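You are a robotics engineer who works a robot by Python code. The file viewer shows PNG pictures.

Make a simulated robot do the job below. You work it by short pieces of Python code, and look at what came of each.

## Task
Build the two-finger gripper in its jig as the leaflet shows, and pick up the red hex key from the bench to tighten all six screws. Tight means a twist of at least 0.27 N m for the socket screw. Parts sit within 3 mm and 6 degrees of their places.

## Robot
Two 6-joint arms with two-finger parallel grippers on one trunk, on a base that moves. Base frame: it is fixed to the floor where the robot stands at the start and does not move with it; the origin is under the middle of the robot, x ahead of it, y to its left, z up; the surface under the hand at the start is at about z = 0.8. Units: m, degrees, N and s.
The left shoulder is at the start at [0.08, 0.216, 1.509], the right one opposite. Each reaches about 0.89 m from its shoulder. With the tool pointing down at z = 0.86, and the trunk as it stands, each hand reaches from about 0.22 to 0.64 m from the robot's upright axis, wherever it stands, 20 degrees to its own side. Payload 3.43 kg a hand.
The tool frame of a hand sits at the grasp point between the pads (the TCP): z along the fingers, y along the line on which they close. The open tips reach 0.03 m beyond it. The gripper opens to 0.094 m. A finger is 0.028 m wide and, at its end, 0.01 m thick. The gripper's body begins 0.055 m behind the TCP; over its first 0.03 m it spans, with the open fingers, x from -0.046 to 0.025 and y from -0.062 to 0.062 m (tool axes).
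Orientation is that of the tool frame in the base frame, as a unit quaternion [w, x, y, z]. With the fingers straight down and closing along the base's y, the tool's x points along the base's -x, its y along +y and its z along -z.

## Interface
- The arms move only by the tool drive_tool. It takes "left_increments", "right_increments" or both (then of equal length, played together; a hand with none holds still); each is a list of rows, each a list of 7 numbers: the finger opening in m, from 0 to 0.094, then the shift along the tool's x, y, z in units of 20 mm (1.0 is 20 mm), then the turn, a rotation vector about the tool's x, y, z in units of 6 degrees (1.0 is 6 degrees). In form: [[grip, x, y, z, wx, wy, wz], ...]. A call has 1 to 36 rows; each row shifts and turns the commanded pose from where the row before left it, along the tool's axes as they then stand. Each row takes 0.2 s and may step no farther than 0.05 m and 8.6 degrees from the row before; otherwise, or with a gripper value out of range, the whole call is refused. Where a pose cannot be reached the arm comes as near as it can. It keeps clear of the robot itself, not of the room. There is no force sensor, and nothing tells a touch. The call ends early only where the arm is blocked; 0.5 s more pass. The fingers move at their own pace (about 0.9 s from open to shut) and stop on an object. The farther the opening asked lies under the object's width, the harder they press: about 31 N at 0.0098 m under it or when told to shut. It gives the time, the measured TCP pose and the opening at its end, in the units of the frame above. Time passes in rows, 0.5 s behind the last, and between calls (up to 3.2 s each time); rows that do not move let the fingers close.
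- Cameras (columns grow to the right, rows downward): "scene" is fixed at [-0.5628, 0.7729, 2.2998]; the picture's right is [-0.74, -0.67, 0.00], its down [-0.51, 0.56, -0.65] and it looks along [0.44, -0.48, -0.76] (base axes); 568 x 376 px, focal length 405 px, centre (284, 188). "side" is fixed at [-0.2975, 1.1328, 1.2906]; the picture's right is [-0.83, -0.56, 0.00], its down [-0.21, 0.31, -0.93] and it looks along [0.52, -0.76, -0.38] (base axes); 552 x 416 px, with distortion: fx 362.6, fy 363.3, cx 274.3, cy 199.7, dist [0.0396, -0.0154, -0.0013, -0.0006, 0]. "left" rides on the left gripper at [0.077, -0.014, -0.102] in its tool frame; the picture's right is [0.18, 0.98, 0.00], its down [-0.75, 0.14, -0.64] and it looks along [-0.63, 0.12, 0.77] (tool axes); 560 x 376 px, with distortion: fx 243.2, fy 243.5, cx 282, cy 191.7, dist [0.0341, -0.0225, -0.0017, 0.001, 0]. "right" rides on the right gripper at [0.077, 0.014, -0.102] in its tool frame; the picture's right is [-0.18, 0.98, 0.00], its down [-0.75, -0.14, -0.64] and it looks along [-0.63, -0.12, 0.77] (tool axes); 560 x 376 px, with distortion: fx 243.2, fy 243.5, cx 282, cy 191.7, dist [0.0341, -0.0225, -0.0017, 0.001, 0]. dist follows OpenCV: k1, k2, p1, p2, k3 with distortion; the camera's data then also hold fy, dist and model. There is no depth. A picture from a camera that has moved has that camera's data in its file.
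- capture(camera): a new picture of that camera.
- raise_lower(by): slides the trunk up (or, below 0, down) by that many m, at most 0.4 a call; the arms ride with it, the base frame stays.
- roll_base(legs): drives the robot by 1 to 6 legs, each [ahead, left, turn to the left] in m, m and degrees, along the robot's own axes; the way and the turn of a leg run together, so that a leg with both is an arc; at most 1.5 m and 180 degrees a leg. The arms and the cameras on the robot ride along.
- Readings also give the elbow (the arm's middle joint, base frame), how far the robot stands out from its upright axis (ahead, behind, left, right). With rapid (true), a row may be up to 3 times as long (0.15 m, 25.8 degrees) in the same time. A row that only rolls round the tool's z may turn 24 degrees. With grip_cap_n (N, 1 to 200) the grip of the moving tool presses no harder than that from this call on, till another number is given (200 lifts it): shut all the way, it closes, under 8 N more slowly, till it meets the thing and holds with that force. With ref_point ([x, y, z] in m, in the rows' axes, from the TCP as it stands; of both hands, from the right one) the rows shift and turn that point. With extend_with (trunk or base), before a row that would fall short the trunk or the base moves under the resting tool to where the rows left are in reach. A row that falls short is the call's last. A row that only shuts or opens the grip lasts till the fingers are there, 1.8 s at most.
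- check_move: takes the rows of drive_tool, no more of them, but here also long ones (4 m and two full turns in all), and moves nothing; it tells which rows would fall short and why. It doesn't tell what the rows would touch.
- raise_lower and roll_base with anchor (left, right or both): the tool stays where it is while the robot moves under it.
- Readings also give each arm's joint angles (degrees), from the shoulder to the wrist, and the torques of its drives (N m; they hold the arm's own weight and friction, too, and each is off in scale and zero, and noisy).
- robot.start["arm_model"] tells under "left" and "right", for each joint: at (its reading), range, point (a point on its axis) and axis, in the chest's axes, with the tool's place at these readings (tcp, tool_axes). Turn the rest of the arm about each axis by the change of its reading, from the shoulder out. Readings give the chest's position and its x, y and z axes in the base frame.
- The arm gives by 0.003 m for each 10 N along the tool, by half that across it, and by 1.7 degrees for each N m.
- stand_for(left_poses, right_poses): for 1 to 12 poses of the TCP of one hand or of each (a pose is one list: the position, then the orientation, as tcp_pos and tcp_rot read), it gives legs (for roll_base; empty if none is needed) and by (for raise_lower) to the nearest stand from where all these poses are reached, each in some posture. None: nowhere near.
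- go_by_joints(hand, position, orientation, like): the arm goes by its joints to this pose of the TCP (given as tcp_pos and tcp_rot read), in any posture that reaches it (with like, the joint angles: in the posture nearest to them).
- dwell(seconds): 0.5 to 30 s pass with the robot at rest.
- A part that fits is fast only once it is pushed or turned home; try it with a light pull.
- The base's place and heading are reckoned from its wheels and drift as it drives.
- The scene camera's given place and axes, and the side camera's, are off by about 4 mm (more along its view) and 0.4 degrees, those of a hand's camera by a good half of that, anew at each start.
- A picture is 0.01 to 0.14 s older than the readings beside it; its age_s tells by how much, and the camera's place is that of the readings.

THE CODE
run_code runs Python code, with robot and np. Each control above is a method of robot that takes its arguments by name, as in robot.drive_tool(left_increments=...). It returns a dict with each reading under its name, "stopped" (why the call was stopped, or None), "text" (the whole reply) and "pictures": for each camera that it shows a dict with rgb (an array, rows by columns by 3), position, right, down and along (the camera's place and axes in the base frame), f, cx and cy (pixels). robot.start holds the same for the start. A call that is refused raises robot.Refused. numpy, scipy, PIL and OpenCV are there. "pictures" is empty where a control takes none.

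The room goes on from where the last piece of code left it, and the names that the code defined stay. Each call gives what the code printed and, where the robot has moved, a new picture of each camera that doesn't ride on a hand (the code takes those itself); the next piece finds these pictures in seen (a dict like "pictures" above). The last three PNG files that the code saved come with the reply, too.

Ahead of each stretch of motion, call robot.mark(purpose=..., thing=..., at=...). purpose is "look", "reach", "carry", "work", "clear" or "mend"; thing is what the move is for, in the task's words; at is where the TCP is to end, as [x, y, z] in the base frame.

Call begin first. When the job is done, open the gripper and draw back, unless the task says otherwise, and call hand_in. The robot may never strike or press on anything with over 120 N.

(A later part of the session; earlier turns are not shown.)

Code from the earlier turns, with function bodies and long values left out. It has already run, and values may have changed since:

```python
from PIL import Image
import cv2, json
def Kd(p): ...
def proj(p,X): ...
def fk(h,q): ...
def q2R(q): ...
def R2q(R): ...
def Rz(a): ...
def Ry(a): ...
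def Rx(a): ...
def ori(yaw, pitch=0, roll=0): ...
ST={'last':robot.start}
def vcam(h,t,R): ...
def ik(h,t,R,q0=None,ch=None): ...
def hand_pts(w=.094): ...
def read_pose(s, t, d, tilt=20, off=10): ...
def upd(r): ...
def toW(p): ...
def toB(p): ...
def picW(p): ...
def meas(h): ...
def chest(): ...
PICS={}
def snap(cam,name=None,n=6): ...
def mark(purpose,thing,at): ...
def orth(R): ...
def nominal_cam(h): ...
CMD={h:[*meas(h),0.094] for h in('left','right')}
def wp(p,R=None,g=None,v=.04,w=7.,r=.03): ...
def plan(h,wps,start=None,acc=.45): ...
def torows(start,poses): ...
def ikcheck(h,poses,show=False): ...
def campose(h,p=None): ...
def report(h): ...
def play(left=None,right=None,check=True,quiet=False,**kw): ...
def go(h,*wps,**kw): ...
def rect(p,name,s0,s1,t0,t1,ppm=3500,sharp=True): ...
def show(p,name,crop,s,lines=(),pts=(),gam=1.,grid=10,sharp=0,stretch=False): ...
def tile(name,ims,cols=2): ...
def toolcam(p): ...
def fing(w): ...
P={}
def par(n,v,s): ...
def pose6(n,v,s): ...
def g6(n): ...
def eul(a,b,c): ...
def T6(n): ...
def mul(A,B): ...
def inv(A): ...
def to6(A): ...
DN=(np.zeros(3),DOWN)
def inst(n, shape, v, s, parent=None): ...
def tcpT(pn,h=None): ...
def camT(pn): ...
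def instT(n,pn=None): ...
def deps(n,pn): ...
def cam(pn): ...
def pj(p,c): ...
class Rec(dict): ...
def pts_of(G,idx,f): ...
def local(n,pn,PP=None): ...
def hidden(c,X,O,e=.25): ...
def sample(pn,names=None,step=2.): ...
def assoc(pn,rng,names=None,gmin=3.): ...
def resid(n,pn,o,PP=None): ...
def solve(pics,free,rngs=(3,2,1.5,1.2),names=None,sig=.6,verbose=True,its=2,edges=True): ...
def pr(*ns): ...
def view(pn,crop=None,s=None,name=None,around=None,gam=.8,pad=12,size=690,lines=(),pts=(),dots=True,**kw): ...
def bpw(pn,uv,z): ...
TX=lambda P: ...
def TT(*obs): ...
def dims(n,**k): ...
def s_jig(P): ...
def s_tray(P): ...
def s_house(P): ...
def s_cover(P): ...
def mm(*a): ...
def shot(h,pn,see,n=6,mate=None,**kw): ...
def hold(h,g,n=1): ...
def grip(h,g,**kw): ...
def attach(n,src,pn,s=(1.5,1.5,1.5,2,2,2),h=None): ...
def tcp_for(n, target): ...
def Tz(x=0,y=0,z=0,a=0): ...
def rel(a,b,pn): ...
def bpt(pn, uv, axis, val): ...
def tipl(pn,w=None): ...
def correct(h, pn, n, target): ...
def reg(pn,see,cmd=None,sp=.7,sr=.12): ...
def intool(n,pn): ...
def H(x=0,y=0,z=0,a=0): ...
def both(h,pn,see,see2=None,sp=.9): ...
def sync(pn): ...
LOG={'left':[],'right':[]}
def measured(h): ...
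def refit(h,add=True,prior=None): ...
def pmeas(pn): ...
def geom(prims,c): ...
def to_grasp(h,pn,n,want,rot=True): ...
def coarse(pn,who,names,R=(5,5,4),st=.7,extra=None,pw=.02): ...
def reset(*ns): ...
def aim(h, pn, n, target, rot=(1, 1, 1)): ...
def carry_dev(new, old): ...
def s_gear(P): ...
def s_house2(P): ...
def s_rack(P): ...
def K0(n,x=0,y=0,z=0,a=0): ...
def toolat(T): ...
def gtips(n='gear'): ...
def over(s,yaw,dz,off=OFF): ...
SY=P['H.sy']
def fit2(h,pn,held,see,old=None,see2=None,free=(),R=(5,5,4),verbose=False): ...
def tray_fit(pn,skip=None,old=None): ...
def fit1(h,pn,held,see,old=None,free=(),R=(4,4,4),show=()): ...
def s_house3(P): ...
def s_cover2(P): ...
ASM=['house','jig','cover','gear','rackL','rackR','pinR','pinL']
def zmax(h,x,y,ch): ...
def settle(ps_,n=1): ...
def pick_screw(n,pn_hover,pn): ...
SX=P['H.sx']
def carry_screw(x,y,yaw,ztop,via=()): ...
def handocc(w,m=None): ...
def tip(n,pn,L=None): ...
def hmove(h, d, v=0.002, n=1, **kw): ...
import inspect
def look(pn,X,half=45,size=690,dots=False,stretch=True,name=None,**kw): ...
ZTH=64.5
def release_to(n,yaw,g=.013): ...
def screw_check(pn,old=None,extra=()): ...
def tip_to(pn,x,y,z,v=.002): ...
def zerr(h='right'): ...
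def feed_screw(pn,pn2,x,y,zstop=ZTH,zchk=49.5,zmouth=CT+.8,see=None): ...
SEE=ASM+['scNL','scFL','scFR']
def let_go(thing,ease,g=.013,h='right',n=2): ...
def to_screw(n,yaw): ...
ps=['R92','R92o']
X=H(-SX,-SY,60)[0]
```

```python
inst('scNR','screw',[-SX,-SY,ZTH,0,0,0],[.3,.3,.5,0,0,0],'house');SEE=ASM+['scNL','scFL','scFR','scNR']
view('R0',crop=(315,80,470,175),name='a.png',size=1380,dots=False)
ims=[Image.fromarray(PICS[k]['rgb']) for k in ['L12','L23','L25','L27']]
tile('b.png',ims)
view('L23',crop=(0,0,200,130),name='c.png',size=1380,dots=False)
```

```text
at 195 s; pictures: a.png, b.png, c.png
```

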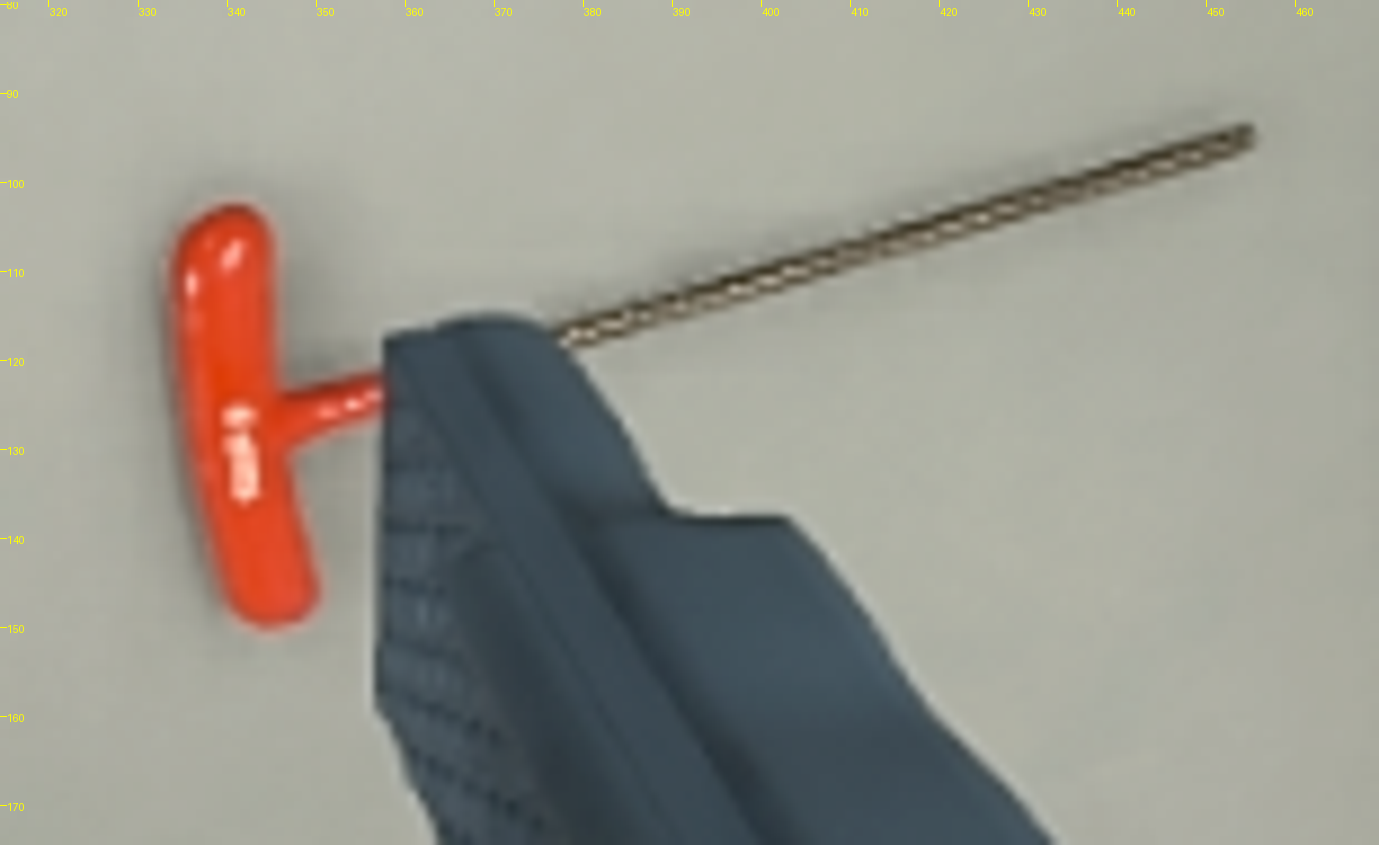

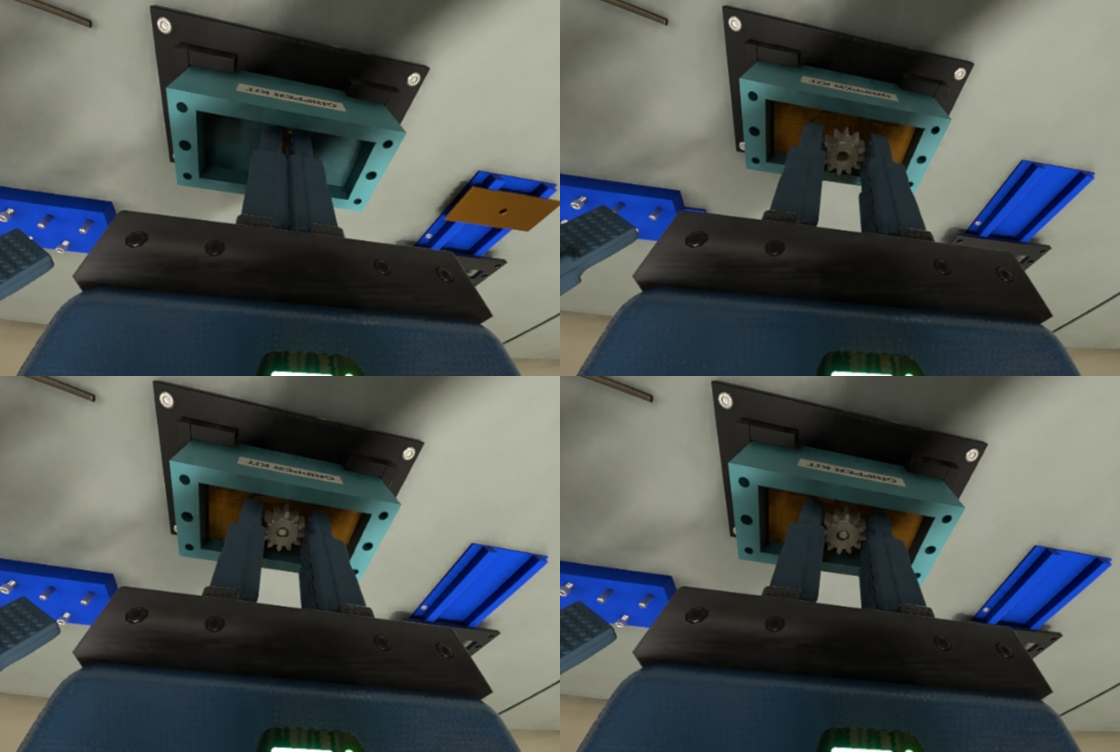

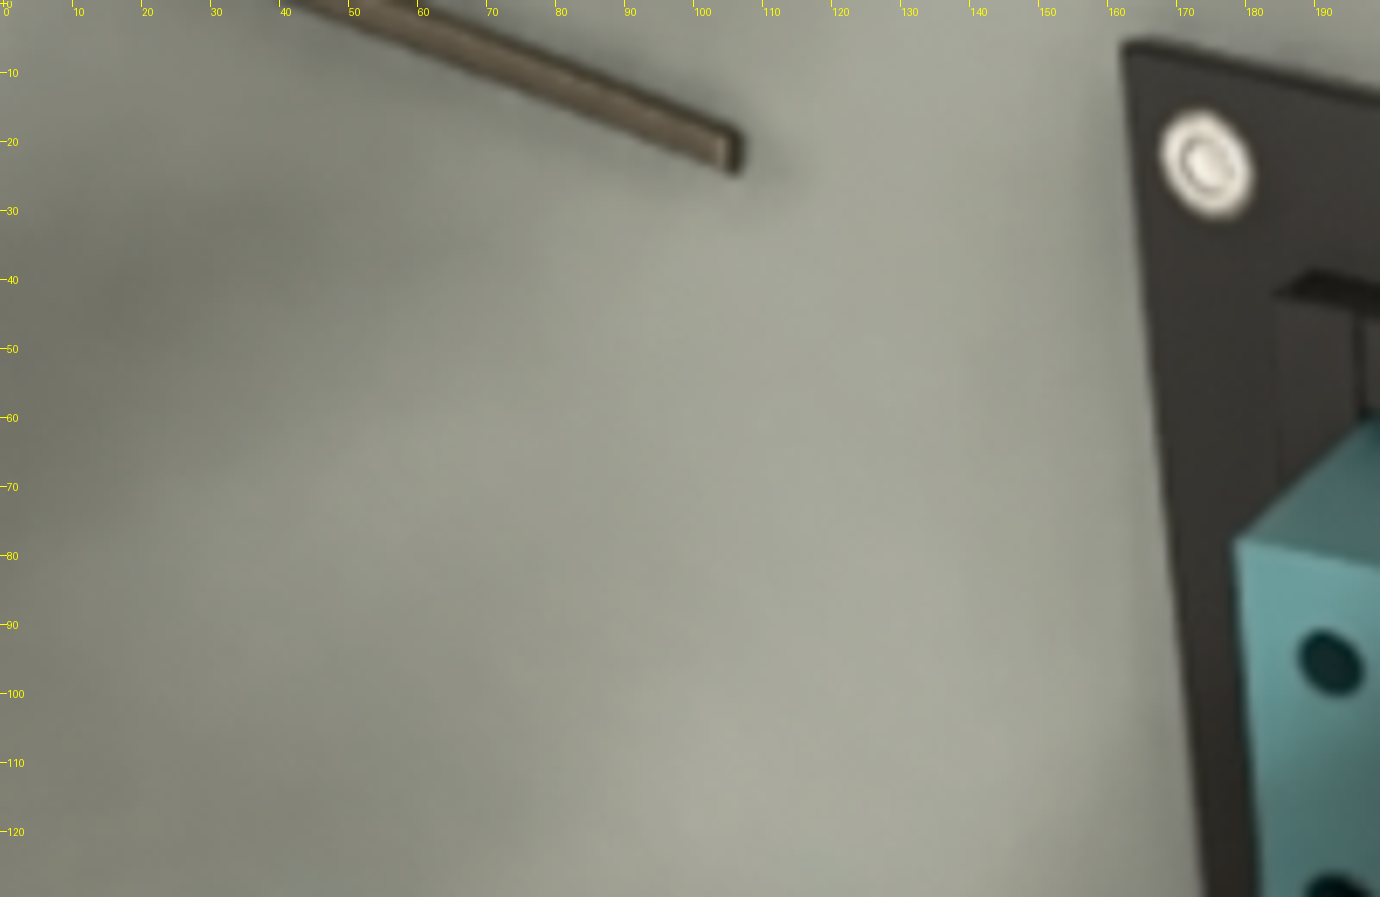

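```python
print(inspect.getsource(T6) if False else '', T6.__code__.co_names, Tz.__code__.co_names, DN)
KB=np.array([328,-262,807.]);KT=np.array([356,-119,802.]);kd=(KT-KB)/np.linalg.norm(KT-KB)
kyaw=np.degrees(np.arctan2(-kd[1],-kd[0]));print(kyaw)
pg_=KB+64*kd;p=mm(pg_[0],pg_[1],856);R=ori(kyaw)
let_go('screw',1.)
mark('reach','red hex key',p)
c=CMD['right'][0]
play(right=settle(plan('right',[wp(c+mm(0,0,17),r=.006,v=.012),wp(c+mm(-6,-40,22),r=.02),wp(p+mm(0,8,25),R,g=.024,r=.02),wp(p,v=.02)])));print(refit('right'))
shot('right','R94',[],sp=1.5);shot('left','L94',SEE)
Image.fromarray(PICS['R94']['rgb']).resize((1400,940),Image.BICUBIC).save('a.png')
look('L94',H(0,0,60)[0],half=60,dots=True,name='b.png',size=900)
```

```text
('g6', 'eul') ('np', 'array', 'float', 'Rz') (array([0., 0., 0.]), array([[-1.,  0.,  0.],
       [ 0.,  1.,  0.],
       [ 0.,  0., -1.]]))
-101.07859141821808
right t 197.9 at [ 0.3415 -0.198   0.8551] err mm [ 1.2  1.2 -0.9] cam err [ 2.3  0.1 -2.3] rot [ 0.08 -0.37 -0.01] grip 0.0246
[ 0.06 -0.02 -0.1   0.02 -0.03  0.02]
at 198 s; pictures: scene, side, a.png, b.png
```

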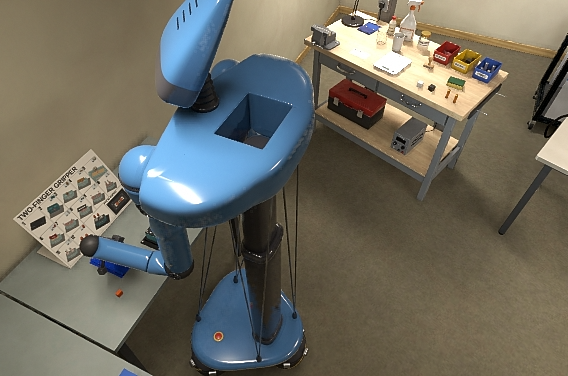

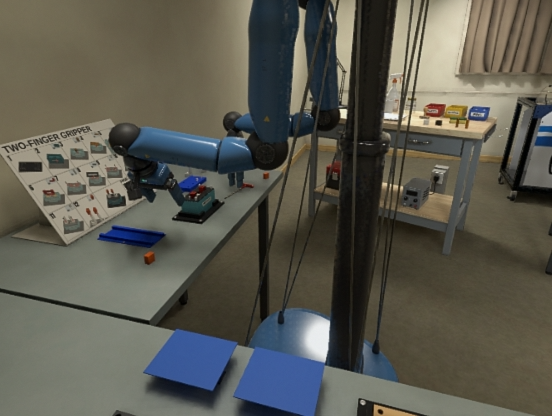

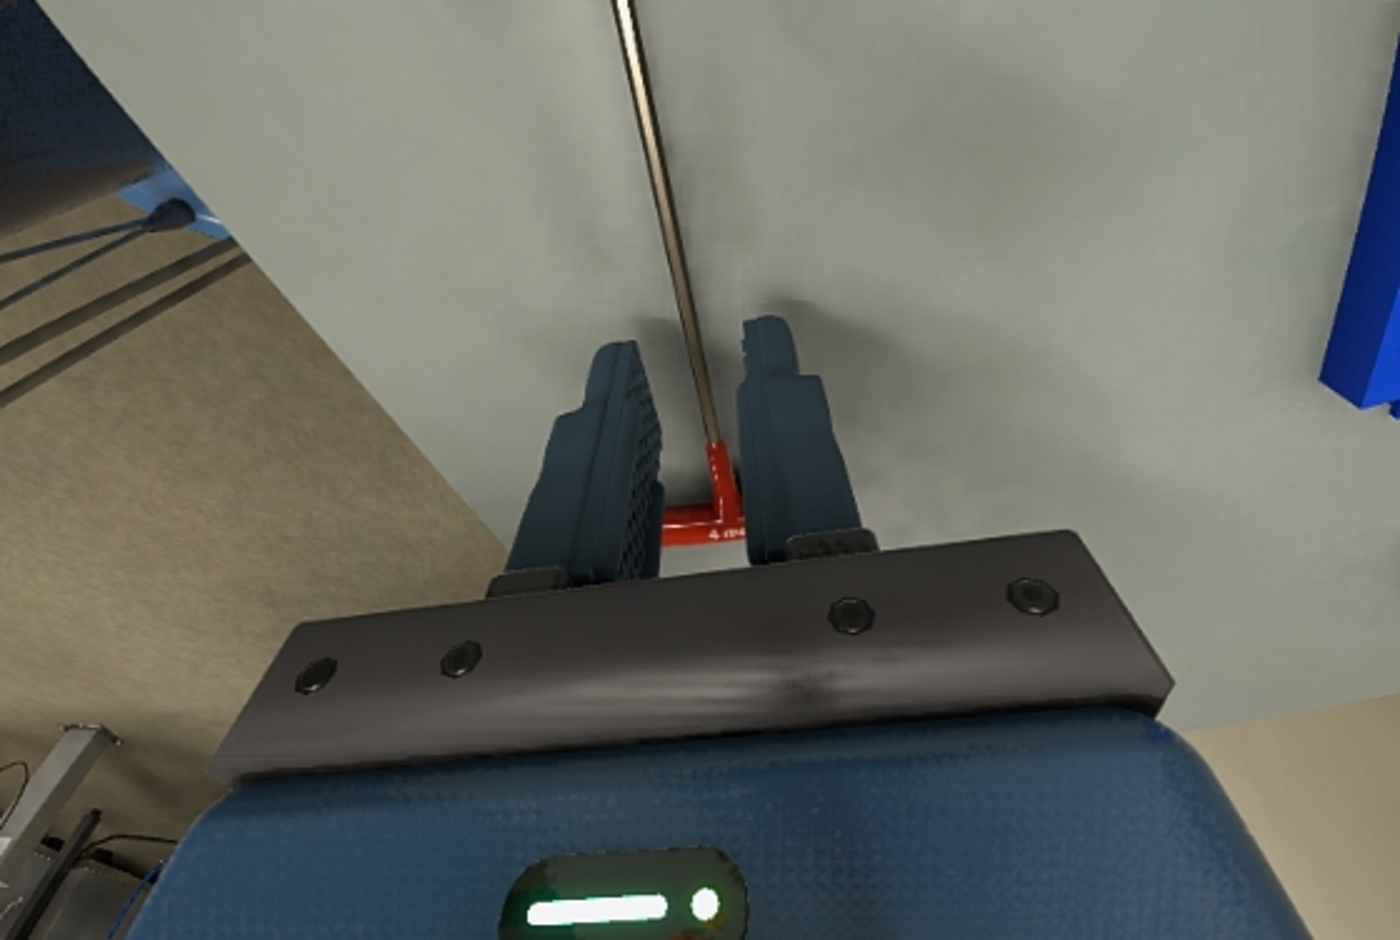

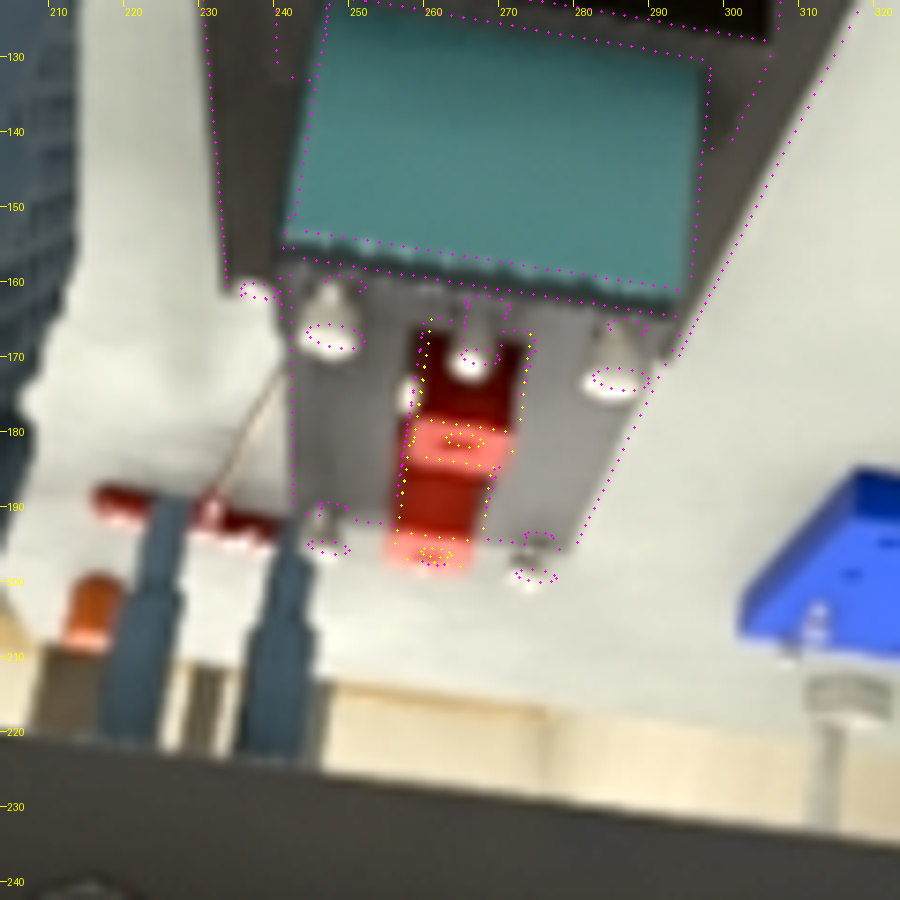

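```python
a=view('R94',crop=(230,0,300,70),size=690,dots=False,stretch=True);b=view('R94',crop=(250,155,320,225),size=690,dots=False,stretch=True);tile('a.png',[a,b])
print(bpw('R94',[[249.2,2],[262,59],[274,120],[285.3,176],[292,211]],.805))
print(tcpT('R94')[0])
print(bpt('R94',[[249.2,2],[285.3,176],[292,211]],2,-50))
```

```text
[[  265.643   -127.0347     0.805 ]
 [  237.6545  -283.0699     0.805 ]
 [  191.1929  -502.6771     0.805 ]
 [  132.7797  -784.189      0.805 ]
 [   81.8641 -1019.1305     0.805 ]]
[ 341.2252 -198.8246  855.1537]
[[-73.2584  -1.2988 -50.    ]
 [ 34.109   -1.9863 -50.    ]
 [ 72.6986  -2.7702 -50.    ]]
at 198 s; pictures: a.png
```

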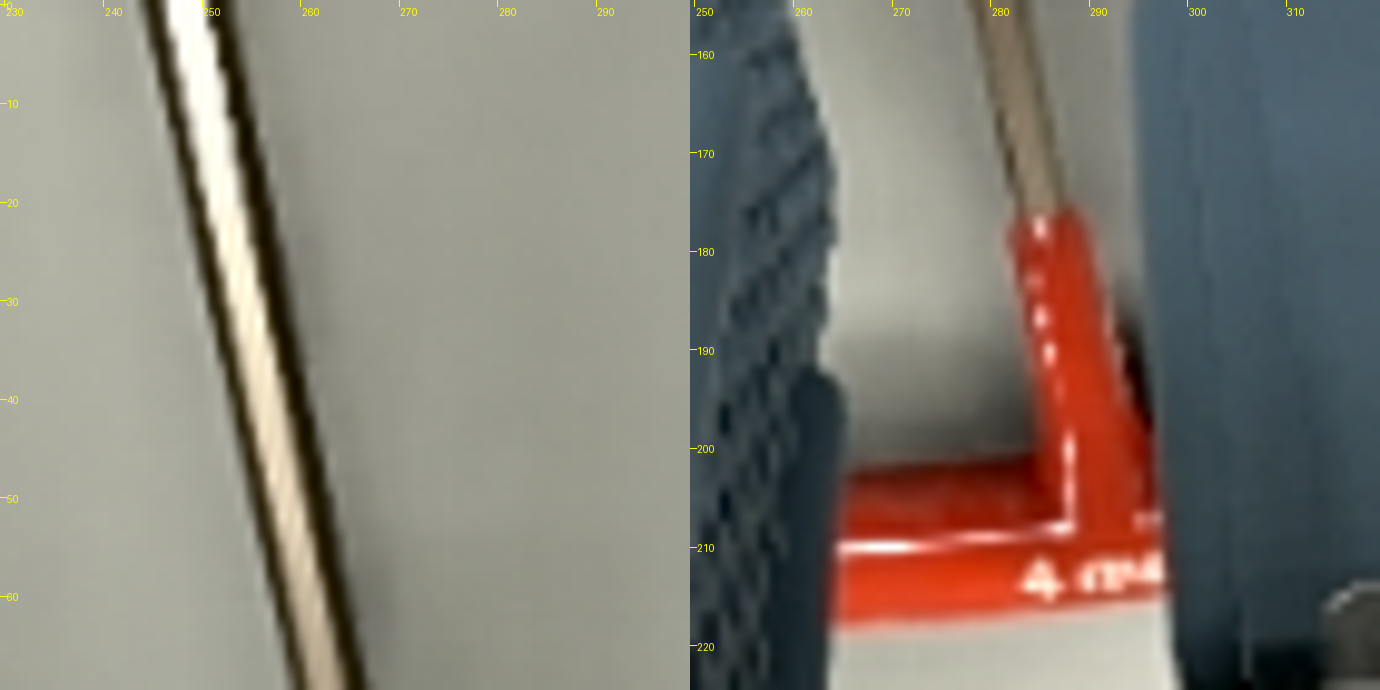

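```python
a=bpw('R94',[[248.6,2]],802.3)[0];b=bpw('R94',[[285.6,178]],805.7)[0];c=bpw('R94',[[292,209]],807)[0]
print(a,b,c)
kd=(a-b)/np.linalg.norm(a-b);kyaw=np.degrees(np.arctan2(-kd[1],-kd[0]));print(kd,kyaw,np.linalg.norm(b-c))
KB0=c.copy();KD0=kd.copy()
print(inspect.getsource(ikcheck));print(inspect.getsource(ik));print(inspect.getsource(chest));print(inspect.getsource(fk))
for h in('left','right'):print([j['range'] for j in robot.start['arm_model'][h]['joints']] if isinstance(robot.start['arm_model'][h],dict) and 'joints' in robot.start['arm_model'][h] else robot.start['arm_model'][h])
print(ST['last']['text'])
```

```text
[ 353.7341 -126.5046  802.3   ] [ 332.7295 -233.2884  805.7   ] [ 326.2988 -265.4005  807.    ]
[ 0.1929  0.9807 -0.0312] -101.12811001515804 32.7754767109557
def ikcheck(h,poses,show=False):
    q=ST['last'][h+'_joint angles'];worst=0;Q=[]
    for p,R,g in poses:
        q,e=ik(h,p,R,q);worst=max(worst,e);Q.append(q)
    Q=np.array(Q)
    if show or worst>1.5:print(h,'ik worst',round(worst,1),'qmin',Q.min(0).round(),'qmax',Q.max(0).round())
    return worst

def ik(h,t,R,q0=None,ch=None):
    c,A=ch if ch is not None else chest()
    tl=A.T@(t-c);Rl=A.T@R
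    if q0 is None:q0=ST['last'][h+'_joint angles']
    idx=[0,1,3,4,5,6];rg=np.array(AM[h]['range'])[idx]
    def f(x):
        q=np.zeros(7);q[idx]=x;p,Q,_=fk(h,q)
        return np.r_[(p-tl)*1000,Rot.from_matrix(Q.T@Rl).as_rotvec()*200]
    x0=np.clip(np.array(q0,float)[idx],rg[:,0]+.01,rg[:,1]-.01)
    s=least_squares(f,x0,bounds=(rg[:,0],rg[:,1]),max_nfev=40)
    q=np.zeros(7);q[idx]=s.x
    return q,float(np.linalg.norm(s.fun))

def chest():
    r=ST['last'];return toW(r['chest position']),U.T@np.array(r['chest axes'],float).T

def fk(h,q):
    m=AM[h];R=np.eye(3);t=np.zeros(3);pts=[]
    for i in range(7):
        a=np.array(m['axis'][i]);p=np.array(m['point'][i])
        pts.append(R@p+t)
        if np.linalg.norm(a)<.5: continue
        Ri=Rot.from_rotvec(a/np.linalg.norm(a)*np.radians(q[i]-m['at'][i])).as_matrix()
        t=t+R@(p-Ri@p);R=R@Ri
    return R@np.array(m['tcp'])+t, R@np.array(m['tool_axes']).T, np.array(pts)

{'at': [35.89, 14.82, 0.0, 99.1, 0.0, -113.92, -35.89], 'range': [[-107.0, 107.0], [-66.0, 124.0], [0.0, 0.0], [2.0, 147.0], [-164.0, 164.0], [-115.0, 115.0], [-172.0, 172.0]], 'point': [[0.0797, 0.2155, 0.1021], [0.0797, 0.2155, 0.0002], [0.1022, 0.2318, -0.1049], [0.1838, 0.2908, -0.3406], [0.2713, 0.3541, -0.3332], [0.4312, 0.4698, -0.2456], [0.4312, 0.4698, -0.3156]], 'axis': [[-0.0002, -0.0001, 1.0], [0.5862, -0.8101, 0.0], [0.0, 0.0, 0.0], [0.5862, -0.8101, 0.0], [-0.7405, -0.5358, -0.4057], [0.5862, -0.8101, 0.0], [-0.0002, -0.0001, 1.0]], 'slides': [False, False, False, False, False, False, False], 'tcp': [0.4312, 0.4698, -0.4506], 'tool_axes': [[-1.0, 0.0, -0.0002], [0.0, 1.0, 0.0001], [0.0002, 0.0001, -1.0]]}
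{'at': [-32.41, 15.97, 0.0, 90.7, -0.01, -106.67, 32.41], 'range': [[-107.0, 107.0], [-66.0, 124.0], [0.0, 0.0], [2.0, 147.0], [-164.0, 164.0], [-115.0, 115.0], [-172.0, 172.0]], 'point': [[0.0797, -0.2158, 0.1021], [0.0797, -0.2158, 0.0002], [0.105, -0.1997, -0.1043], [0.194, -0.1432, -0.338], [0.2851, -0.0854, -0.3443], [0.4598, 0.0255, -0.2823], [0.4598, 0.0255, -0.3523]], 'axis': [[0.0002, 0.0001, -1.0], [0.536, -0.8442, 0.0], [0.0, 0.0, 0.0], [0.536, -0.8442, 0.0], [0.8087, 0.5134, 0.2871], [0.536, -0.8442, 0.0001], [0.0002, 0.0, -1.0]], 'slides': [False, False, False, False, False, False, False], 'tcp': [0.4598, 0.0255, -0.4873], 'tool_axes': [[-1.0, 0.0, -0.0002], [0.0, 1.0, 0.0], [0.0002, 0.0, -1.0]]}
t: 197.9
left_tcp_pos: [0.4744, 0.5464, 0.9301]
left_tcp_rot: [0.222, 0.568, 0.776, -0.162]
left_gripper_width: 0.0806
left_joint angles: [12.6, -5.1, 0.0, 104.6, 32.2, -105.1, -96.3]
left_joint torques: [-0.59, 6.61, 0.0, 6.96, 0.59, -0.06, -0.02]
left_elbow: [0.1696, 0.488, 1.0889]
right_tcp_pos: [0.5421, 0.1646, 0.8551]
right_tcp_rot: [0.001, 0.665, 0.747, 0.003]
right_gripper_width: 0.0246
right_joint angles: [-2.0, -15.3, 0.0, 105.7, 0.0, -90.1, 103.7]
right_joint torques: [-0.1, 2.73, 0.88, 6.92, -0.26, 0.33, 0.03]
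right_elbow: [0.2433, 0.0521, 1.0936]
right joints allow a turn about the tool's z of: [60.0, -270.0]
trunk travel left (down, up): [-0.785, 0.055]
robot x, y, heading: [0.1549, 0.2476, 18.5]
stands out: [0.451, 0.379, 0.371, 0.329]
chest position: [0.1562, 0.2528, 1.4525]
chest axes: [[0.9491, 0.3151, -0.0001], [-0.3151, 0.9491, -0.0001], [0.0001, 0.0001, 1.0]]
at 198 s; pictures: none, as the robot has not moved
```

```python
c,A=chest();chT=(c+[0,0,.055],A)
SG=70;ZB=-8
def handover(pR,psi,th):
    R=ori(psi,th);d=R[:,0];zr=R[:,2];bar=np.array(pR)+27*zr-SG*d
    y=-zr if (-zr)[1]>0 else zr   # left tool y to the left
    RL=np.c_[np.cross(y,d),y,d]
    return R,bar-ZB*d,RL,bar+146*d
for pR in([400,-60,980],[420,-40,960],[400,-20,970],[440,-60,960]):
  for psi,th in((90,45),(90,55),(100,50),(80,55)):
    R,pL,RL,tp=handover(pR,psi,th)
    qr,er=ik('right',mm(pR),R,[-20,10,0,100,-40,-90,-60],chT);ql,el=ik('left',mm(pL),RL,[-20,10,0,100,40,-90,20],chT)
    print(pR,psi,th,'R',qr.round(),round(er,1),'L',ql.round(),round(el,1),pL.round(),tp.round())
```

```text
[400, -60, 980] 90 45 R [ -1.  -6.   0.  99.  45. -92. -87.] 0.0 L [-13.  -4.   0. 102.  44. -87.  14.] 0.0 [ 400.    3. 1005.] [400. -95. 907.]
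[400, -60, 980] 90 55 R [  4.  -6.   0.  94.  55. -92. -93.] 0.0 L [-19.  -2.   0. 106.  33. -91.  22.] 0.0 [ 400.   -2. 1015.] [400. -81. 902.]
[400, -60, 980] 100 50 R [  1.  -2.   0.  92.  50. -99. -96.] 0.0 L [-18.  -8.   0. 109.  35. -82.  28.] 0.0 [ 389.   -0. 1010.] [405. -88. 904.]
[400, -60, 980] 80 55 R [  3. -10.   0.  98.  55. -83. -87.] 0.0 L [-18.   2.   0. 101.  35. -97.  13.] 0.0 [ 410.   -3. 1015.] [396. -81. 902.]
[420, -40, 960] 90 45 R [ -4.  -3.   0.  92.  45. -87. -87.] 0.0 L [ -9.  -2.   0.  96.  44. -87.   9.] 0.0 [420.  23. 985.] [420. -75. 887.]
[420, -40, 960] 90 55 R [  0.  -2.   0.  87.  55. -86. -94.] 0.0 L [-15.  -1.   0. 101.  34. -90.  17.] 0.0 [420.  18. 995.] [420. -61. 882.]
[420, -40, 960] 100 50 R [ -2.   2.   0.  85.  50. -94. -97.] 0.0 L [-13.  -6.   0. 104.  37. -81.  22.] 0.0 [409.  20. 990.] [425. -68. 884.]
[420, -40, 960] 80 55 R [ -0.  -7.   0.  91.  55. -78. -88.] 0.0 L [-14.   4.   0.  95.  35. -96.   8.] 0.0 [430.  17. 995.] [416. -61. 882.]
[400, -20, 970] 90 45 R [ -8.  -6.   0.  97.  45. -85. -83.] 0.0 L [ -6.  -5.   0. 101.  45. -90.   8.] 0.0 [400.  43. 995.] [400. -55. 897.]
[400, -20, 970] 90 55 R [ -4.  -5.   0.  92.  55. -85. -90.] 0.0 L [-12.  -4.   0. 106.  34. -93.  16.] 0.0 [ 400.   38. 1005.] [400. -41. 892.]
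[400, -20, 970] 100 50 R [ -5.  -1.   0.  90.  50. -92. -93.] 0.0 L [-11. -10.   0. 109.  37. -84.  21.] 0.0 [ 389.   40. 1000.] [405. -48. 894.]
[400, -20, 970] 80 55 R [ -5. -10.   0.  96.  55. -76. -84.] 0.0 L [-11.   1.   0. 101.  36. -99.   7.] 0.0 [ 410.   37. 1005.] [396. -41. 892.]
[440, -60, 960] 90 45 R [ -0.   0.   0.  89.  45. -89. -90.] 0.0 L [-12.   2.   0.  92.  44. -85.  10.] 0.0 [440.   3. 985.] [440. -95. 887.]
[440, -60, 960] 90 55 R [  3.   1.   0.  83.  55. -89. -96.] 0.0 L [-17.   3.   0.  96.  33. -89.  19.] 0.0 [440.  -2. 995.] [440. -81. 882.]
[440, -60, 960] 100 50 R [   1.    5.    0.   81.   49.  -95. -100.] 0.0 L [-16.  -2.   0. 100.  36. -80.  24.] 0.0 [429.  -0. 990.] [445. -88. 884.]
[440, -60, 960] 80 55 R [  3.  -3.   0.  88.  55. -81. -90.] 0.0 L [-16.   8.   0.  90.  35. -94.   9.] 0.0 [450.  -3. 995.] [436. -81. 882.]
at 198 s; pictures: none, as the robot has not moved
```

```python
g_=KB0+SG*KD0;cur=tcpT('R94');c=PICS['R94']['cmd']
KEYP=c[0]+mm(np.array([g_[0],g_[1],831.6])-cur[0]);KEYR=ori(kyaw)
mark('reach','red hex key',KEYP)
go('right',wp(KEYP+mm(0,0,8),KEYR,v=.012,r=.004),wp(KEYP,v=.005))
shot('right','R95',[],sp=1.5)
grip('right',0)
shot('right','R96',[],sp=1.5)
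print(ST['last']['right_joint torques'])
tile('a.png',[view(k,crop=(220,90,340,230),size=690,dots=False) for k in('R95','R96')])
```

```text
right t 199.1 at [ 0.3391 -0.196   0.8315] err mm [ 0.2  1.2 -0.8] cam err [0.3 1.8 0. ] rot [ 0.   -0.3   0.09] grip 0.0246
right t 200.3 at [ 0.3393 -0.196   0.8313] err mm [ 0.3  1.1 -1. ] cam err [ 1.   1.9 -0.5] rot [-0.04 -0.11 -0.05] grip 0.0032
[-0.1, 2.62, 1.17, 7.26, -0.23, 0.27, 0.07]
at 200 s; pictures: scene, side, a.png
```

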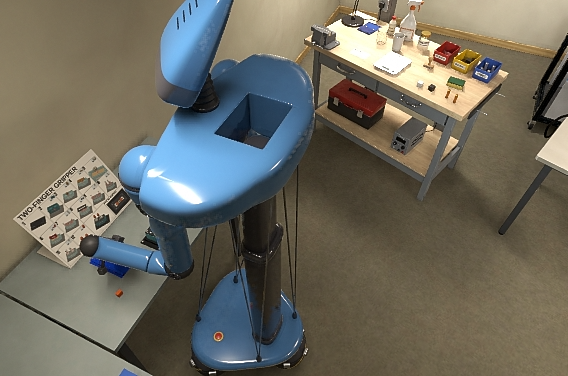

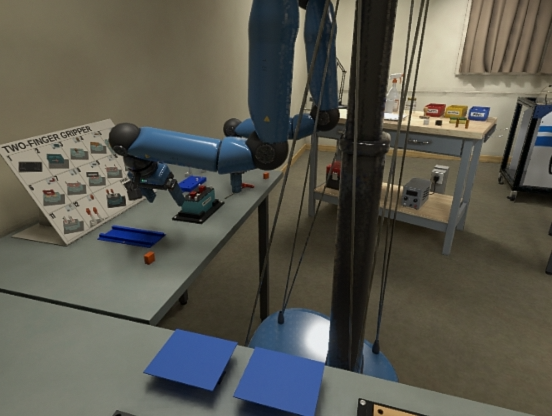

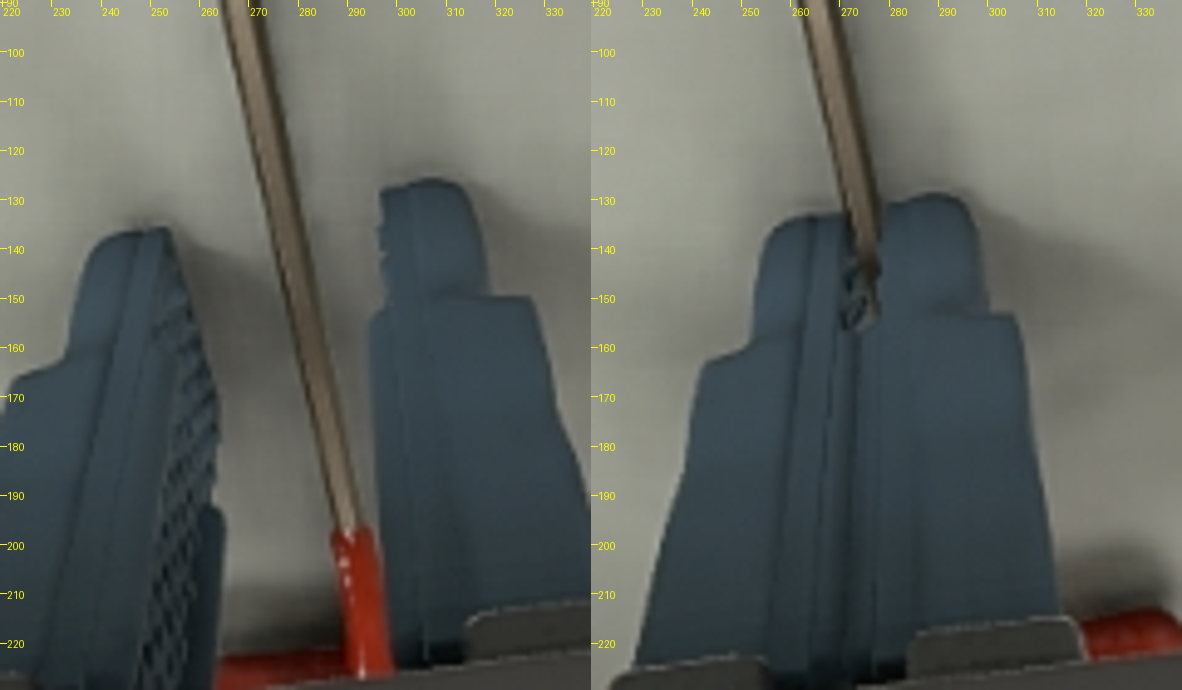

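```python
mark('carry','red hex key',CMD['right'][0]+mm(0,0,55))
z0=ST['last']['chest position'][2]
r=upd(robot.raise_lower(by=.055));dz=r['chest position'][2]-z0;print(dz,r['trunk travel left (down, up)'])
for h in('left','right'):
    CMD[h][0]=CMD[h][0]+[0,0,.055]
    LOG[h]=[[a+[0,0,.055],A,b+[0,0,.055],B] for a,A,b,B in LOG[h][-5:]]
    report(h);print(refit(h))
shot('right','R97',[],sp=1.5);shot('left','L97',SEE,sp=1.5)
tile('a.png',[view('R97',crop=(180,0,420,240),size=690,dots=False),view('L97',crop=(170,60,350,240),size=690,dots=True)])
```

```text
0.056400000000000006 [-0.84, 0.0]
left t 201.5 at [0.3933 0.186  0.9846] err mm [ 1.2  1.  -0.4] cam err [ 0.9  0.1 -0.9] rot [ 0.03  0.04 -0.12] grip 0.0806
[ 0.3   1.12  0.16 -0.04  0.01 -0.07]
right t 201.5 at [ 0.3396 -0.1959  0.8865] err mm [ 0.7  1.2 -0.8] cam err [ 1.2  0.1 -1.5] rot [-0.19  0.03  0.03] grip 0.0032
[ 0.81  0.44 -0.33 -0.02 -0.15  0.08]
at 202 s; pictures: scene, side, a.png
```

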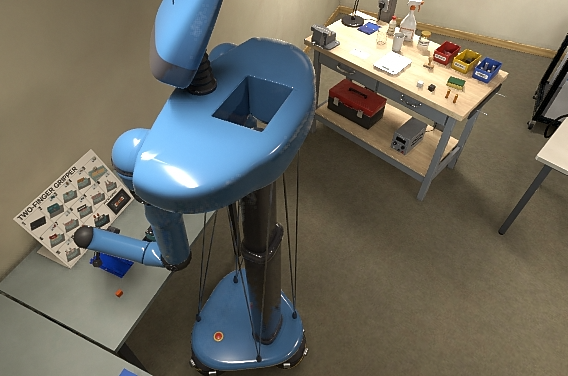

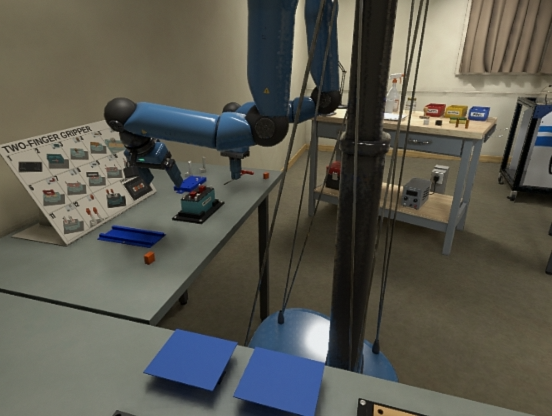

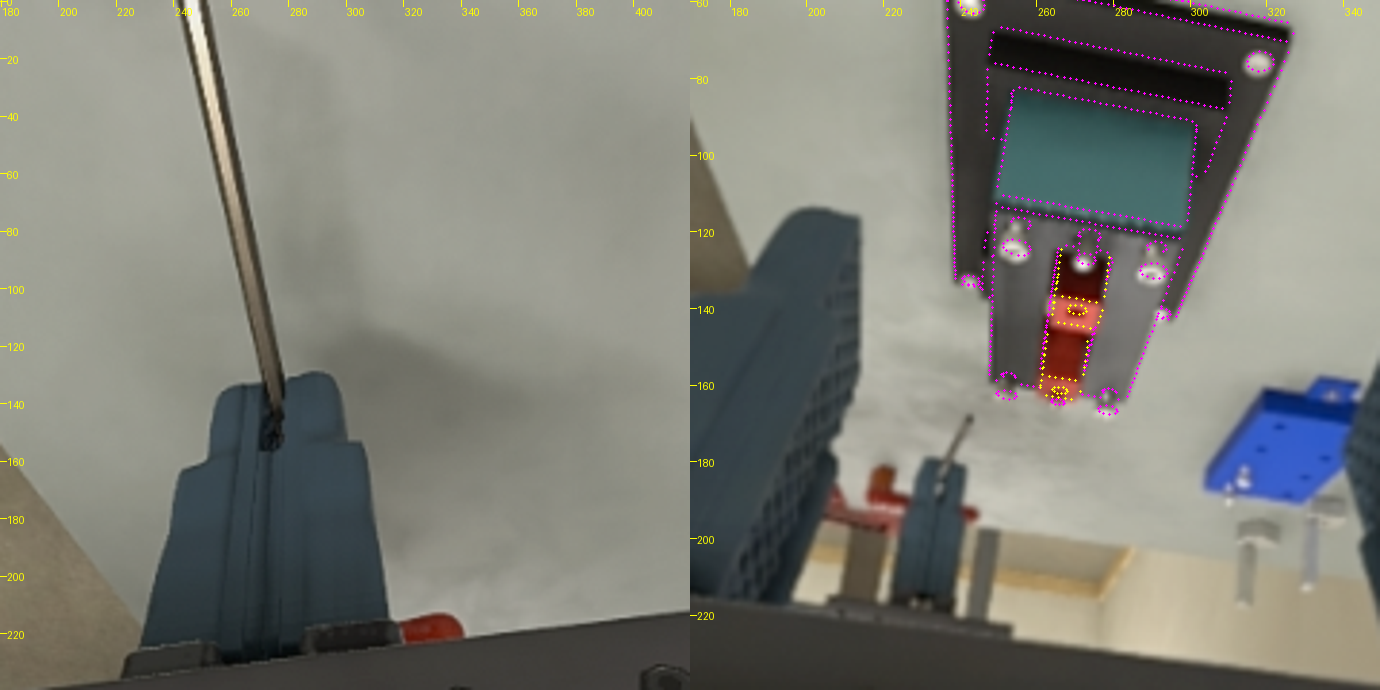

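```python
pR=np.array([400,-80,990.]);RR=ori(90,52)
dK=RR@np.array([np.cos(np.radians(1.8)),0,np.sin(np.radians(1.8))]);bar=pR+RR@[-70,0,24.3]
yL=np.cross(dK,[-1,0,0]);yL/=np.linalg.norm(yL);yL*=np.sign(yL[1]);RL=np.c_[np.cross(yL,dK),yL,dK];print(RL.round(2))
pL=bar-ZB*dK;pre=pL-62*dK
a=settle(plan('right',[wp(mm(365,-175,945),ori(-10,14),r=.04,w=7.8),wp(mm(pR),RR,w=7.8)]))
b=plan('left',[wp(mm(pre-25*dK+[0,25,0]),RL,g=.04,r=.025),wp(mm(pre),v=.015)])
b=hold('left',CMD['left'][2],max(0,len(a)+3-len(b)))+settle(b)
print(len(a),len(b),ikcheck('right',a,True),ikcheck('left',b,True))
def hand_cloud(p,R,g,key=None):
    X=[[x,s*(g*500+y),z] for x in(-14,14) for s in(-1,1) for y in(0,12) for z in(30,15,0,-25,-50)]
    X+=[[x,y,z] for x in(-46,-10,25) for y in(-62,-30,0,30,62) for z in(-55,-85,-120)]+[[x,y,z] for x in(60,95) for y in(-35,0,35) for z in(-90,-130)]
    if key is not None:X+=list(key)
    return np.array(X,float)@R.T+p*1e3
keyR=[[-70,y,24] for y in(-36,-18,0,18,36)]+[[x,0,27] for x in(-40,30,55,76)]
from scipy.spatial.distance import cdist
print([int(cdist(hand_cloud(*a[min(i,len(a)-1)],keyR),hand_cloud(*b[i])).min()) for i in range(len(b))])
print('lowest',min(hand_cloud(*q,keyR)[:,2].min() for q in a))
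```

```text
[[-1.    0.   -0.  ]
 [ 0.    0.81 -0.59]
 [ 0.   -0.59 -0.81]]
right ik worst 0.0 qmin [-10. -21.   0.  97.  -6. -95. -92.] qmax [  7.  -6.   0. 115.  52. -72. 103.]
left ik worst 0.0 qmin [ -15.   -5.    0.  104.   32. -108.  -97.] qmax [  13.   -1.    0.  118.   38. -101.   26.]
29 33 2.276362459921632e-11 4.428942703308007e-12
[255, 256, 254, 247, 243, 241, 242, 245, 250, 258, 266, 264, 263, 263, 265, 258, 242, 219, 194, 168, 145, 124, 105, 90, 80, 71, 64, 61, 56, 46, 35, 31, 31]
lowest 857.892093332975
at 202 s; pictures: none, as the robot has not moved
```

```python
mark('carry','red hex key',mm(pR))
play(left=b,right=a);print(refit('left'),refit('right'))
both('left','L98',[],sp=1.5)
Image.fromarray(PICS['L98']['rgb']).resize((1400,940),Image.BICUBIC).save('a.png')
Image.fromarray(PICS['L98o']['rgb']).resize((1120,752),Image.BICUBIC).save('b.png')
```

```text
left t 208.3 at [0.4003 0.0142 1.0743] err mm [0.3 0.  0.5] cam err [ 2.1 -1.9  1.9] rot [ 0.27 -0.05  0.24] grip 0.0403
right t 208.3 at [ 0.4002 -0.0809  0.9896] err mm [ 0.2 -0.9 -0.4] cam err [-0.9  0.4  0. ] rot [ 0.22  0.2  -0.28] grip 0.0032
[ 0.32 -0.18  0.12  0.02  0.01  0.05] [ 0.   -0.09 -0.02  0.03  0.02 -0.02]
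at 208 s; pictures: scene, side, a.png, b.png
```

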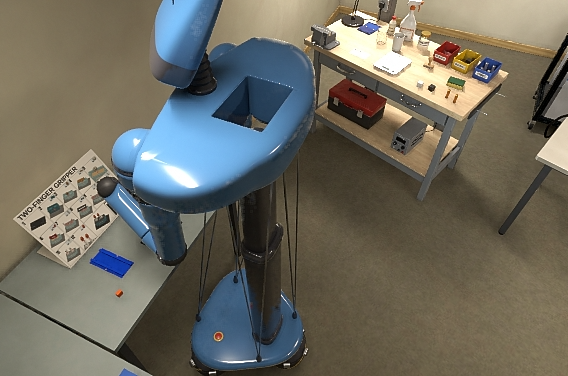

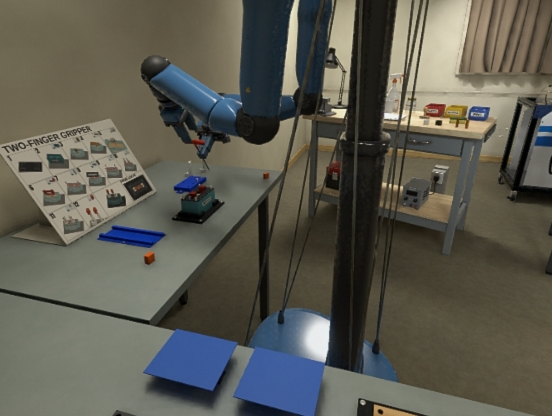

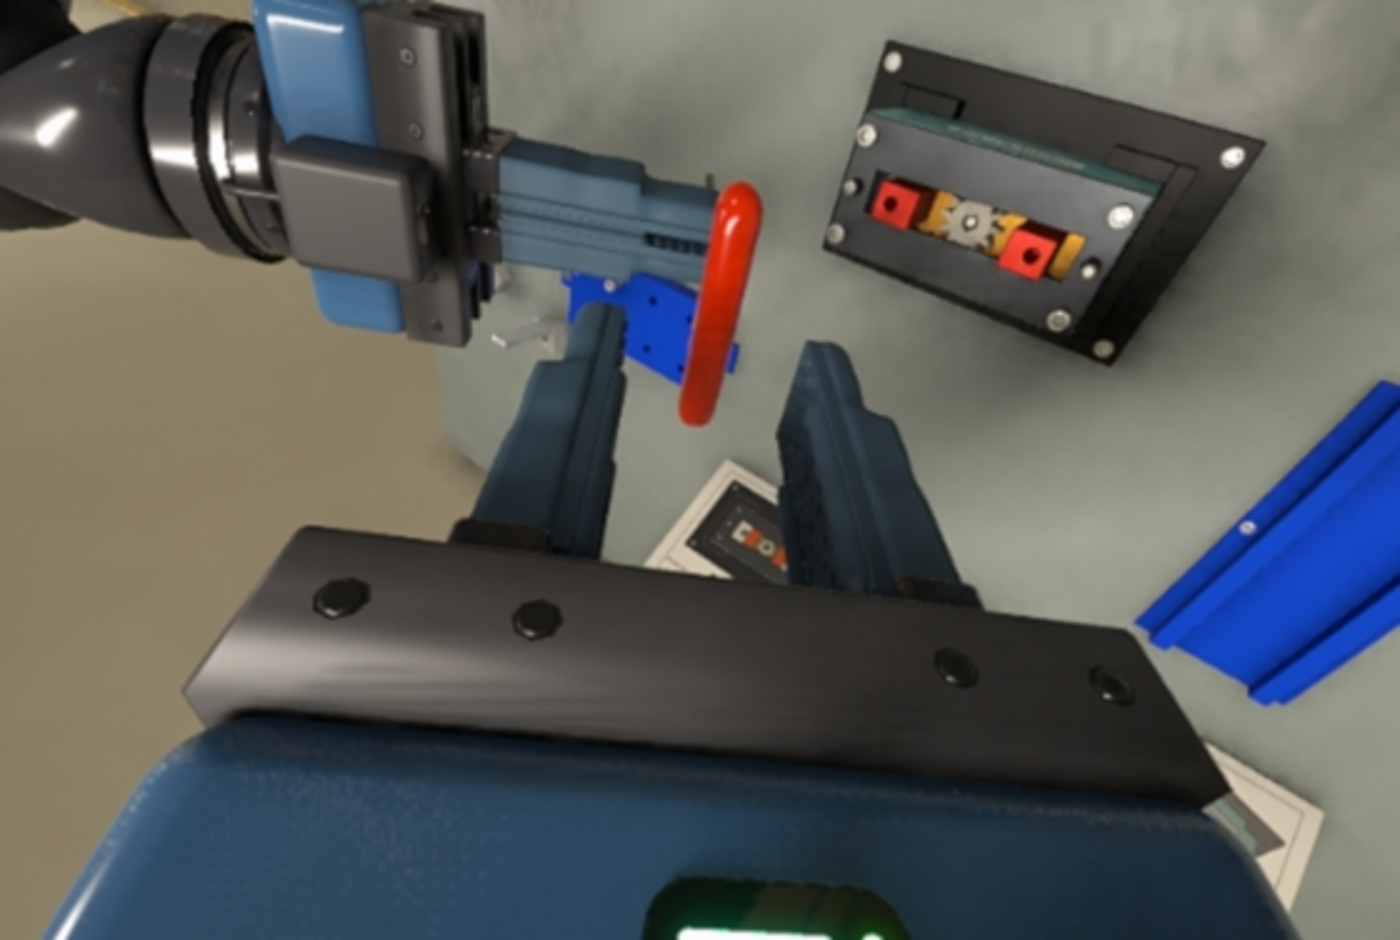

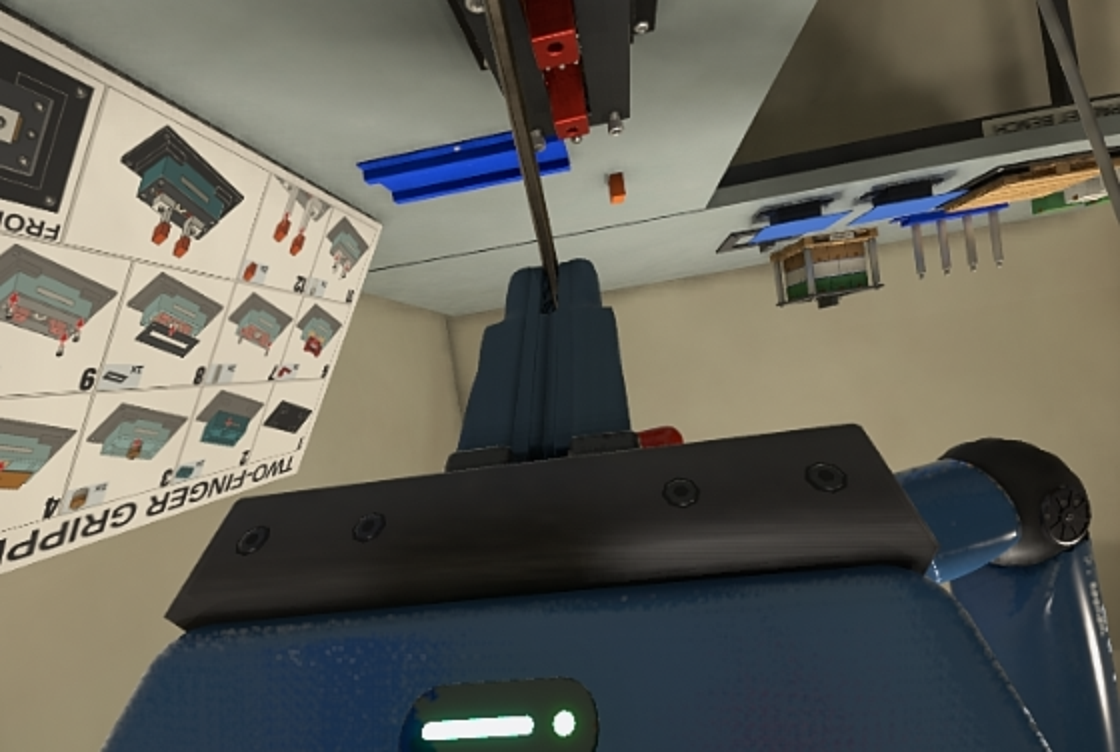

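```python
def t2w(pn,X):
    T=mul(tcpT(pn),DN);return np.array(X,float)@T[1].T+T[0]
def pix(pn,Xw):
    p=PICS[pn];C=camT(pn);K,d=Kd(p);c=(np.array(Xw,float).reshape(-1,3)-C[0])@C[1]
    return cv2.projectPoints(c,np.zeros(3),np.zeros(3),K,d)[0].reshape(-1,2)
def redness(pn):
    a=PICS[pn]['rgb'].astype(np.float32);return (a[...,0]-(a[...,1]+a[...,2])/2)/(a.sum(2)+20)
import scipy.ndimage as ndi
def contour(F,level,seed,up=6):
    G=cv2.resize(F,None,fx=up,fy=up,interpolation=cv2.INTER_CUBIC)>level
    lab,_=ndi.label(G);m=ndi.binary_fill_holes(lab==lab[int((seed[1]+.5)*up),int((seed[0]+.5)*up)]).astype(np.uint8)
    c=max(cv2.findContours(m,cv2.RETR_EXTERNAL,cv2.CHAIN_APPROX_NONE)[0],key=len)[:,0]
    return (c+.5)/up-.5
F=redness('L98');print(F[120,283:296].round(2),F[120,278:284].round(2),F[120,294:302].round(2))
cB=contour(F,.25,(288,120));X=bpt('L98',cB,2,-54);print(X.min(0),X.max(0))
for x0 in range(-36,40,8):
    m=abs(X[:,0]-x0)<1
    if m.any():print(x0,X[m,1].min().round(2),X[m,1].max().round(2),'mid',((X[m,1].min()+X[m,1].max())/2).round(2))
a_=view('L98',crop=(250,60,330,180),size=900,dots=False,lines=[cB[::4]]);b_=view('L98',crop=(270,60,300,90),size=700,dots=False,stretch=True);tile('a.png',[a_,b_])
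print(bpt('L98',[[283.6,69.8]],2,-200))
```

```text
[0.67 0.68 0.68 0.69 0.68 0.69 0.71 0.7  0.69 0.65 0.61 0.54 0.44] [-0.05  0.13  0.33  0.53  0.63  0.67] [0.54 0.44 0.21 0.07 0.03 0.02 0.01 0.01]
[-37.6908  -4.0997 -54.    ] [ 31.9563   7.6155 -54.    ]
-36 -2.64 5.73 mid 1.54
-28 -3.73 7.62 mid 1.94
-20 -4.05 7.45 mid 1.7
-12 -3.59 7.38 mid 1.9
-4 -3.11 7.25 mid 2.07
4 -3.02 6.92 mid 1.95
12 -2.92 6.88 mid 1.98
20 -3.43 6.86 mid 1.72
28 -3.18 6.32 mid 1.57
[[  -2.8641    0.9646 -200.    ]]
at 208 s; pictures: a.png
```

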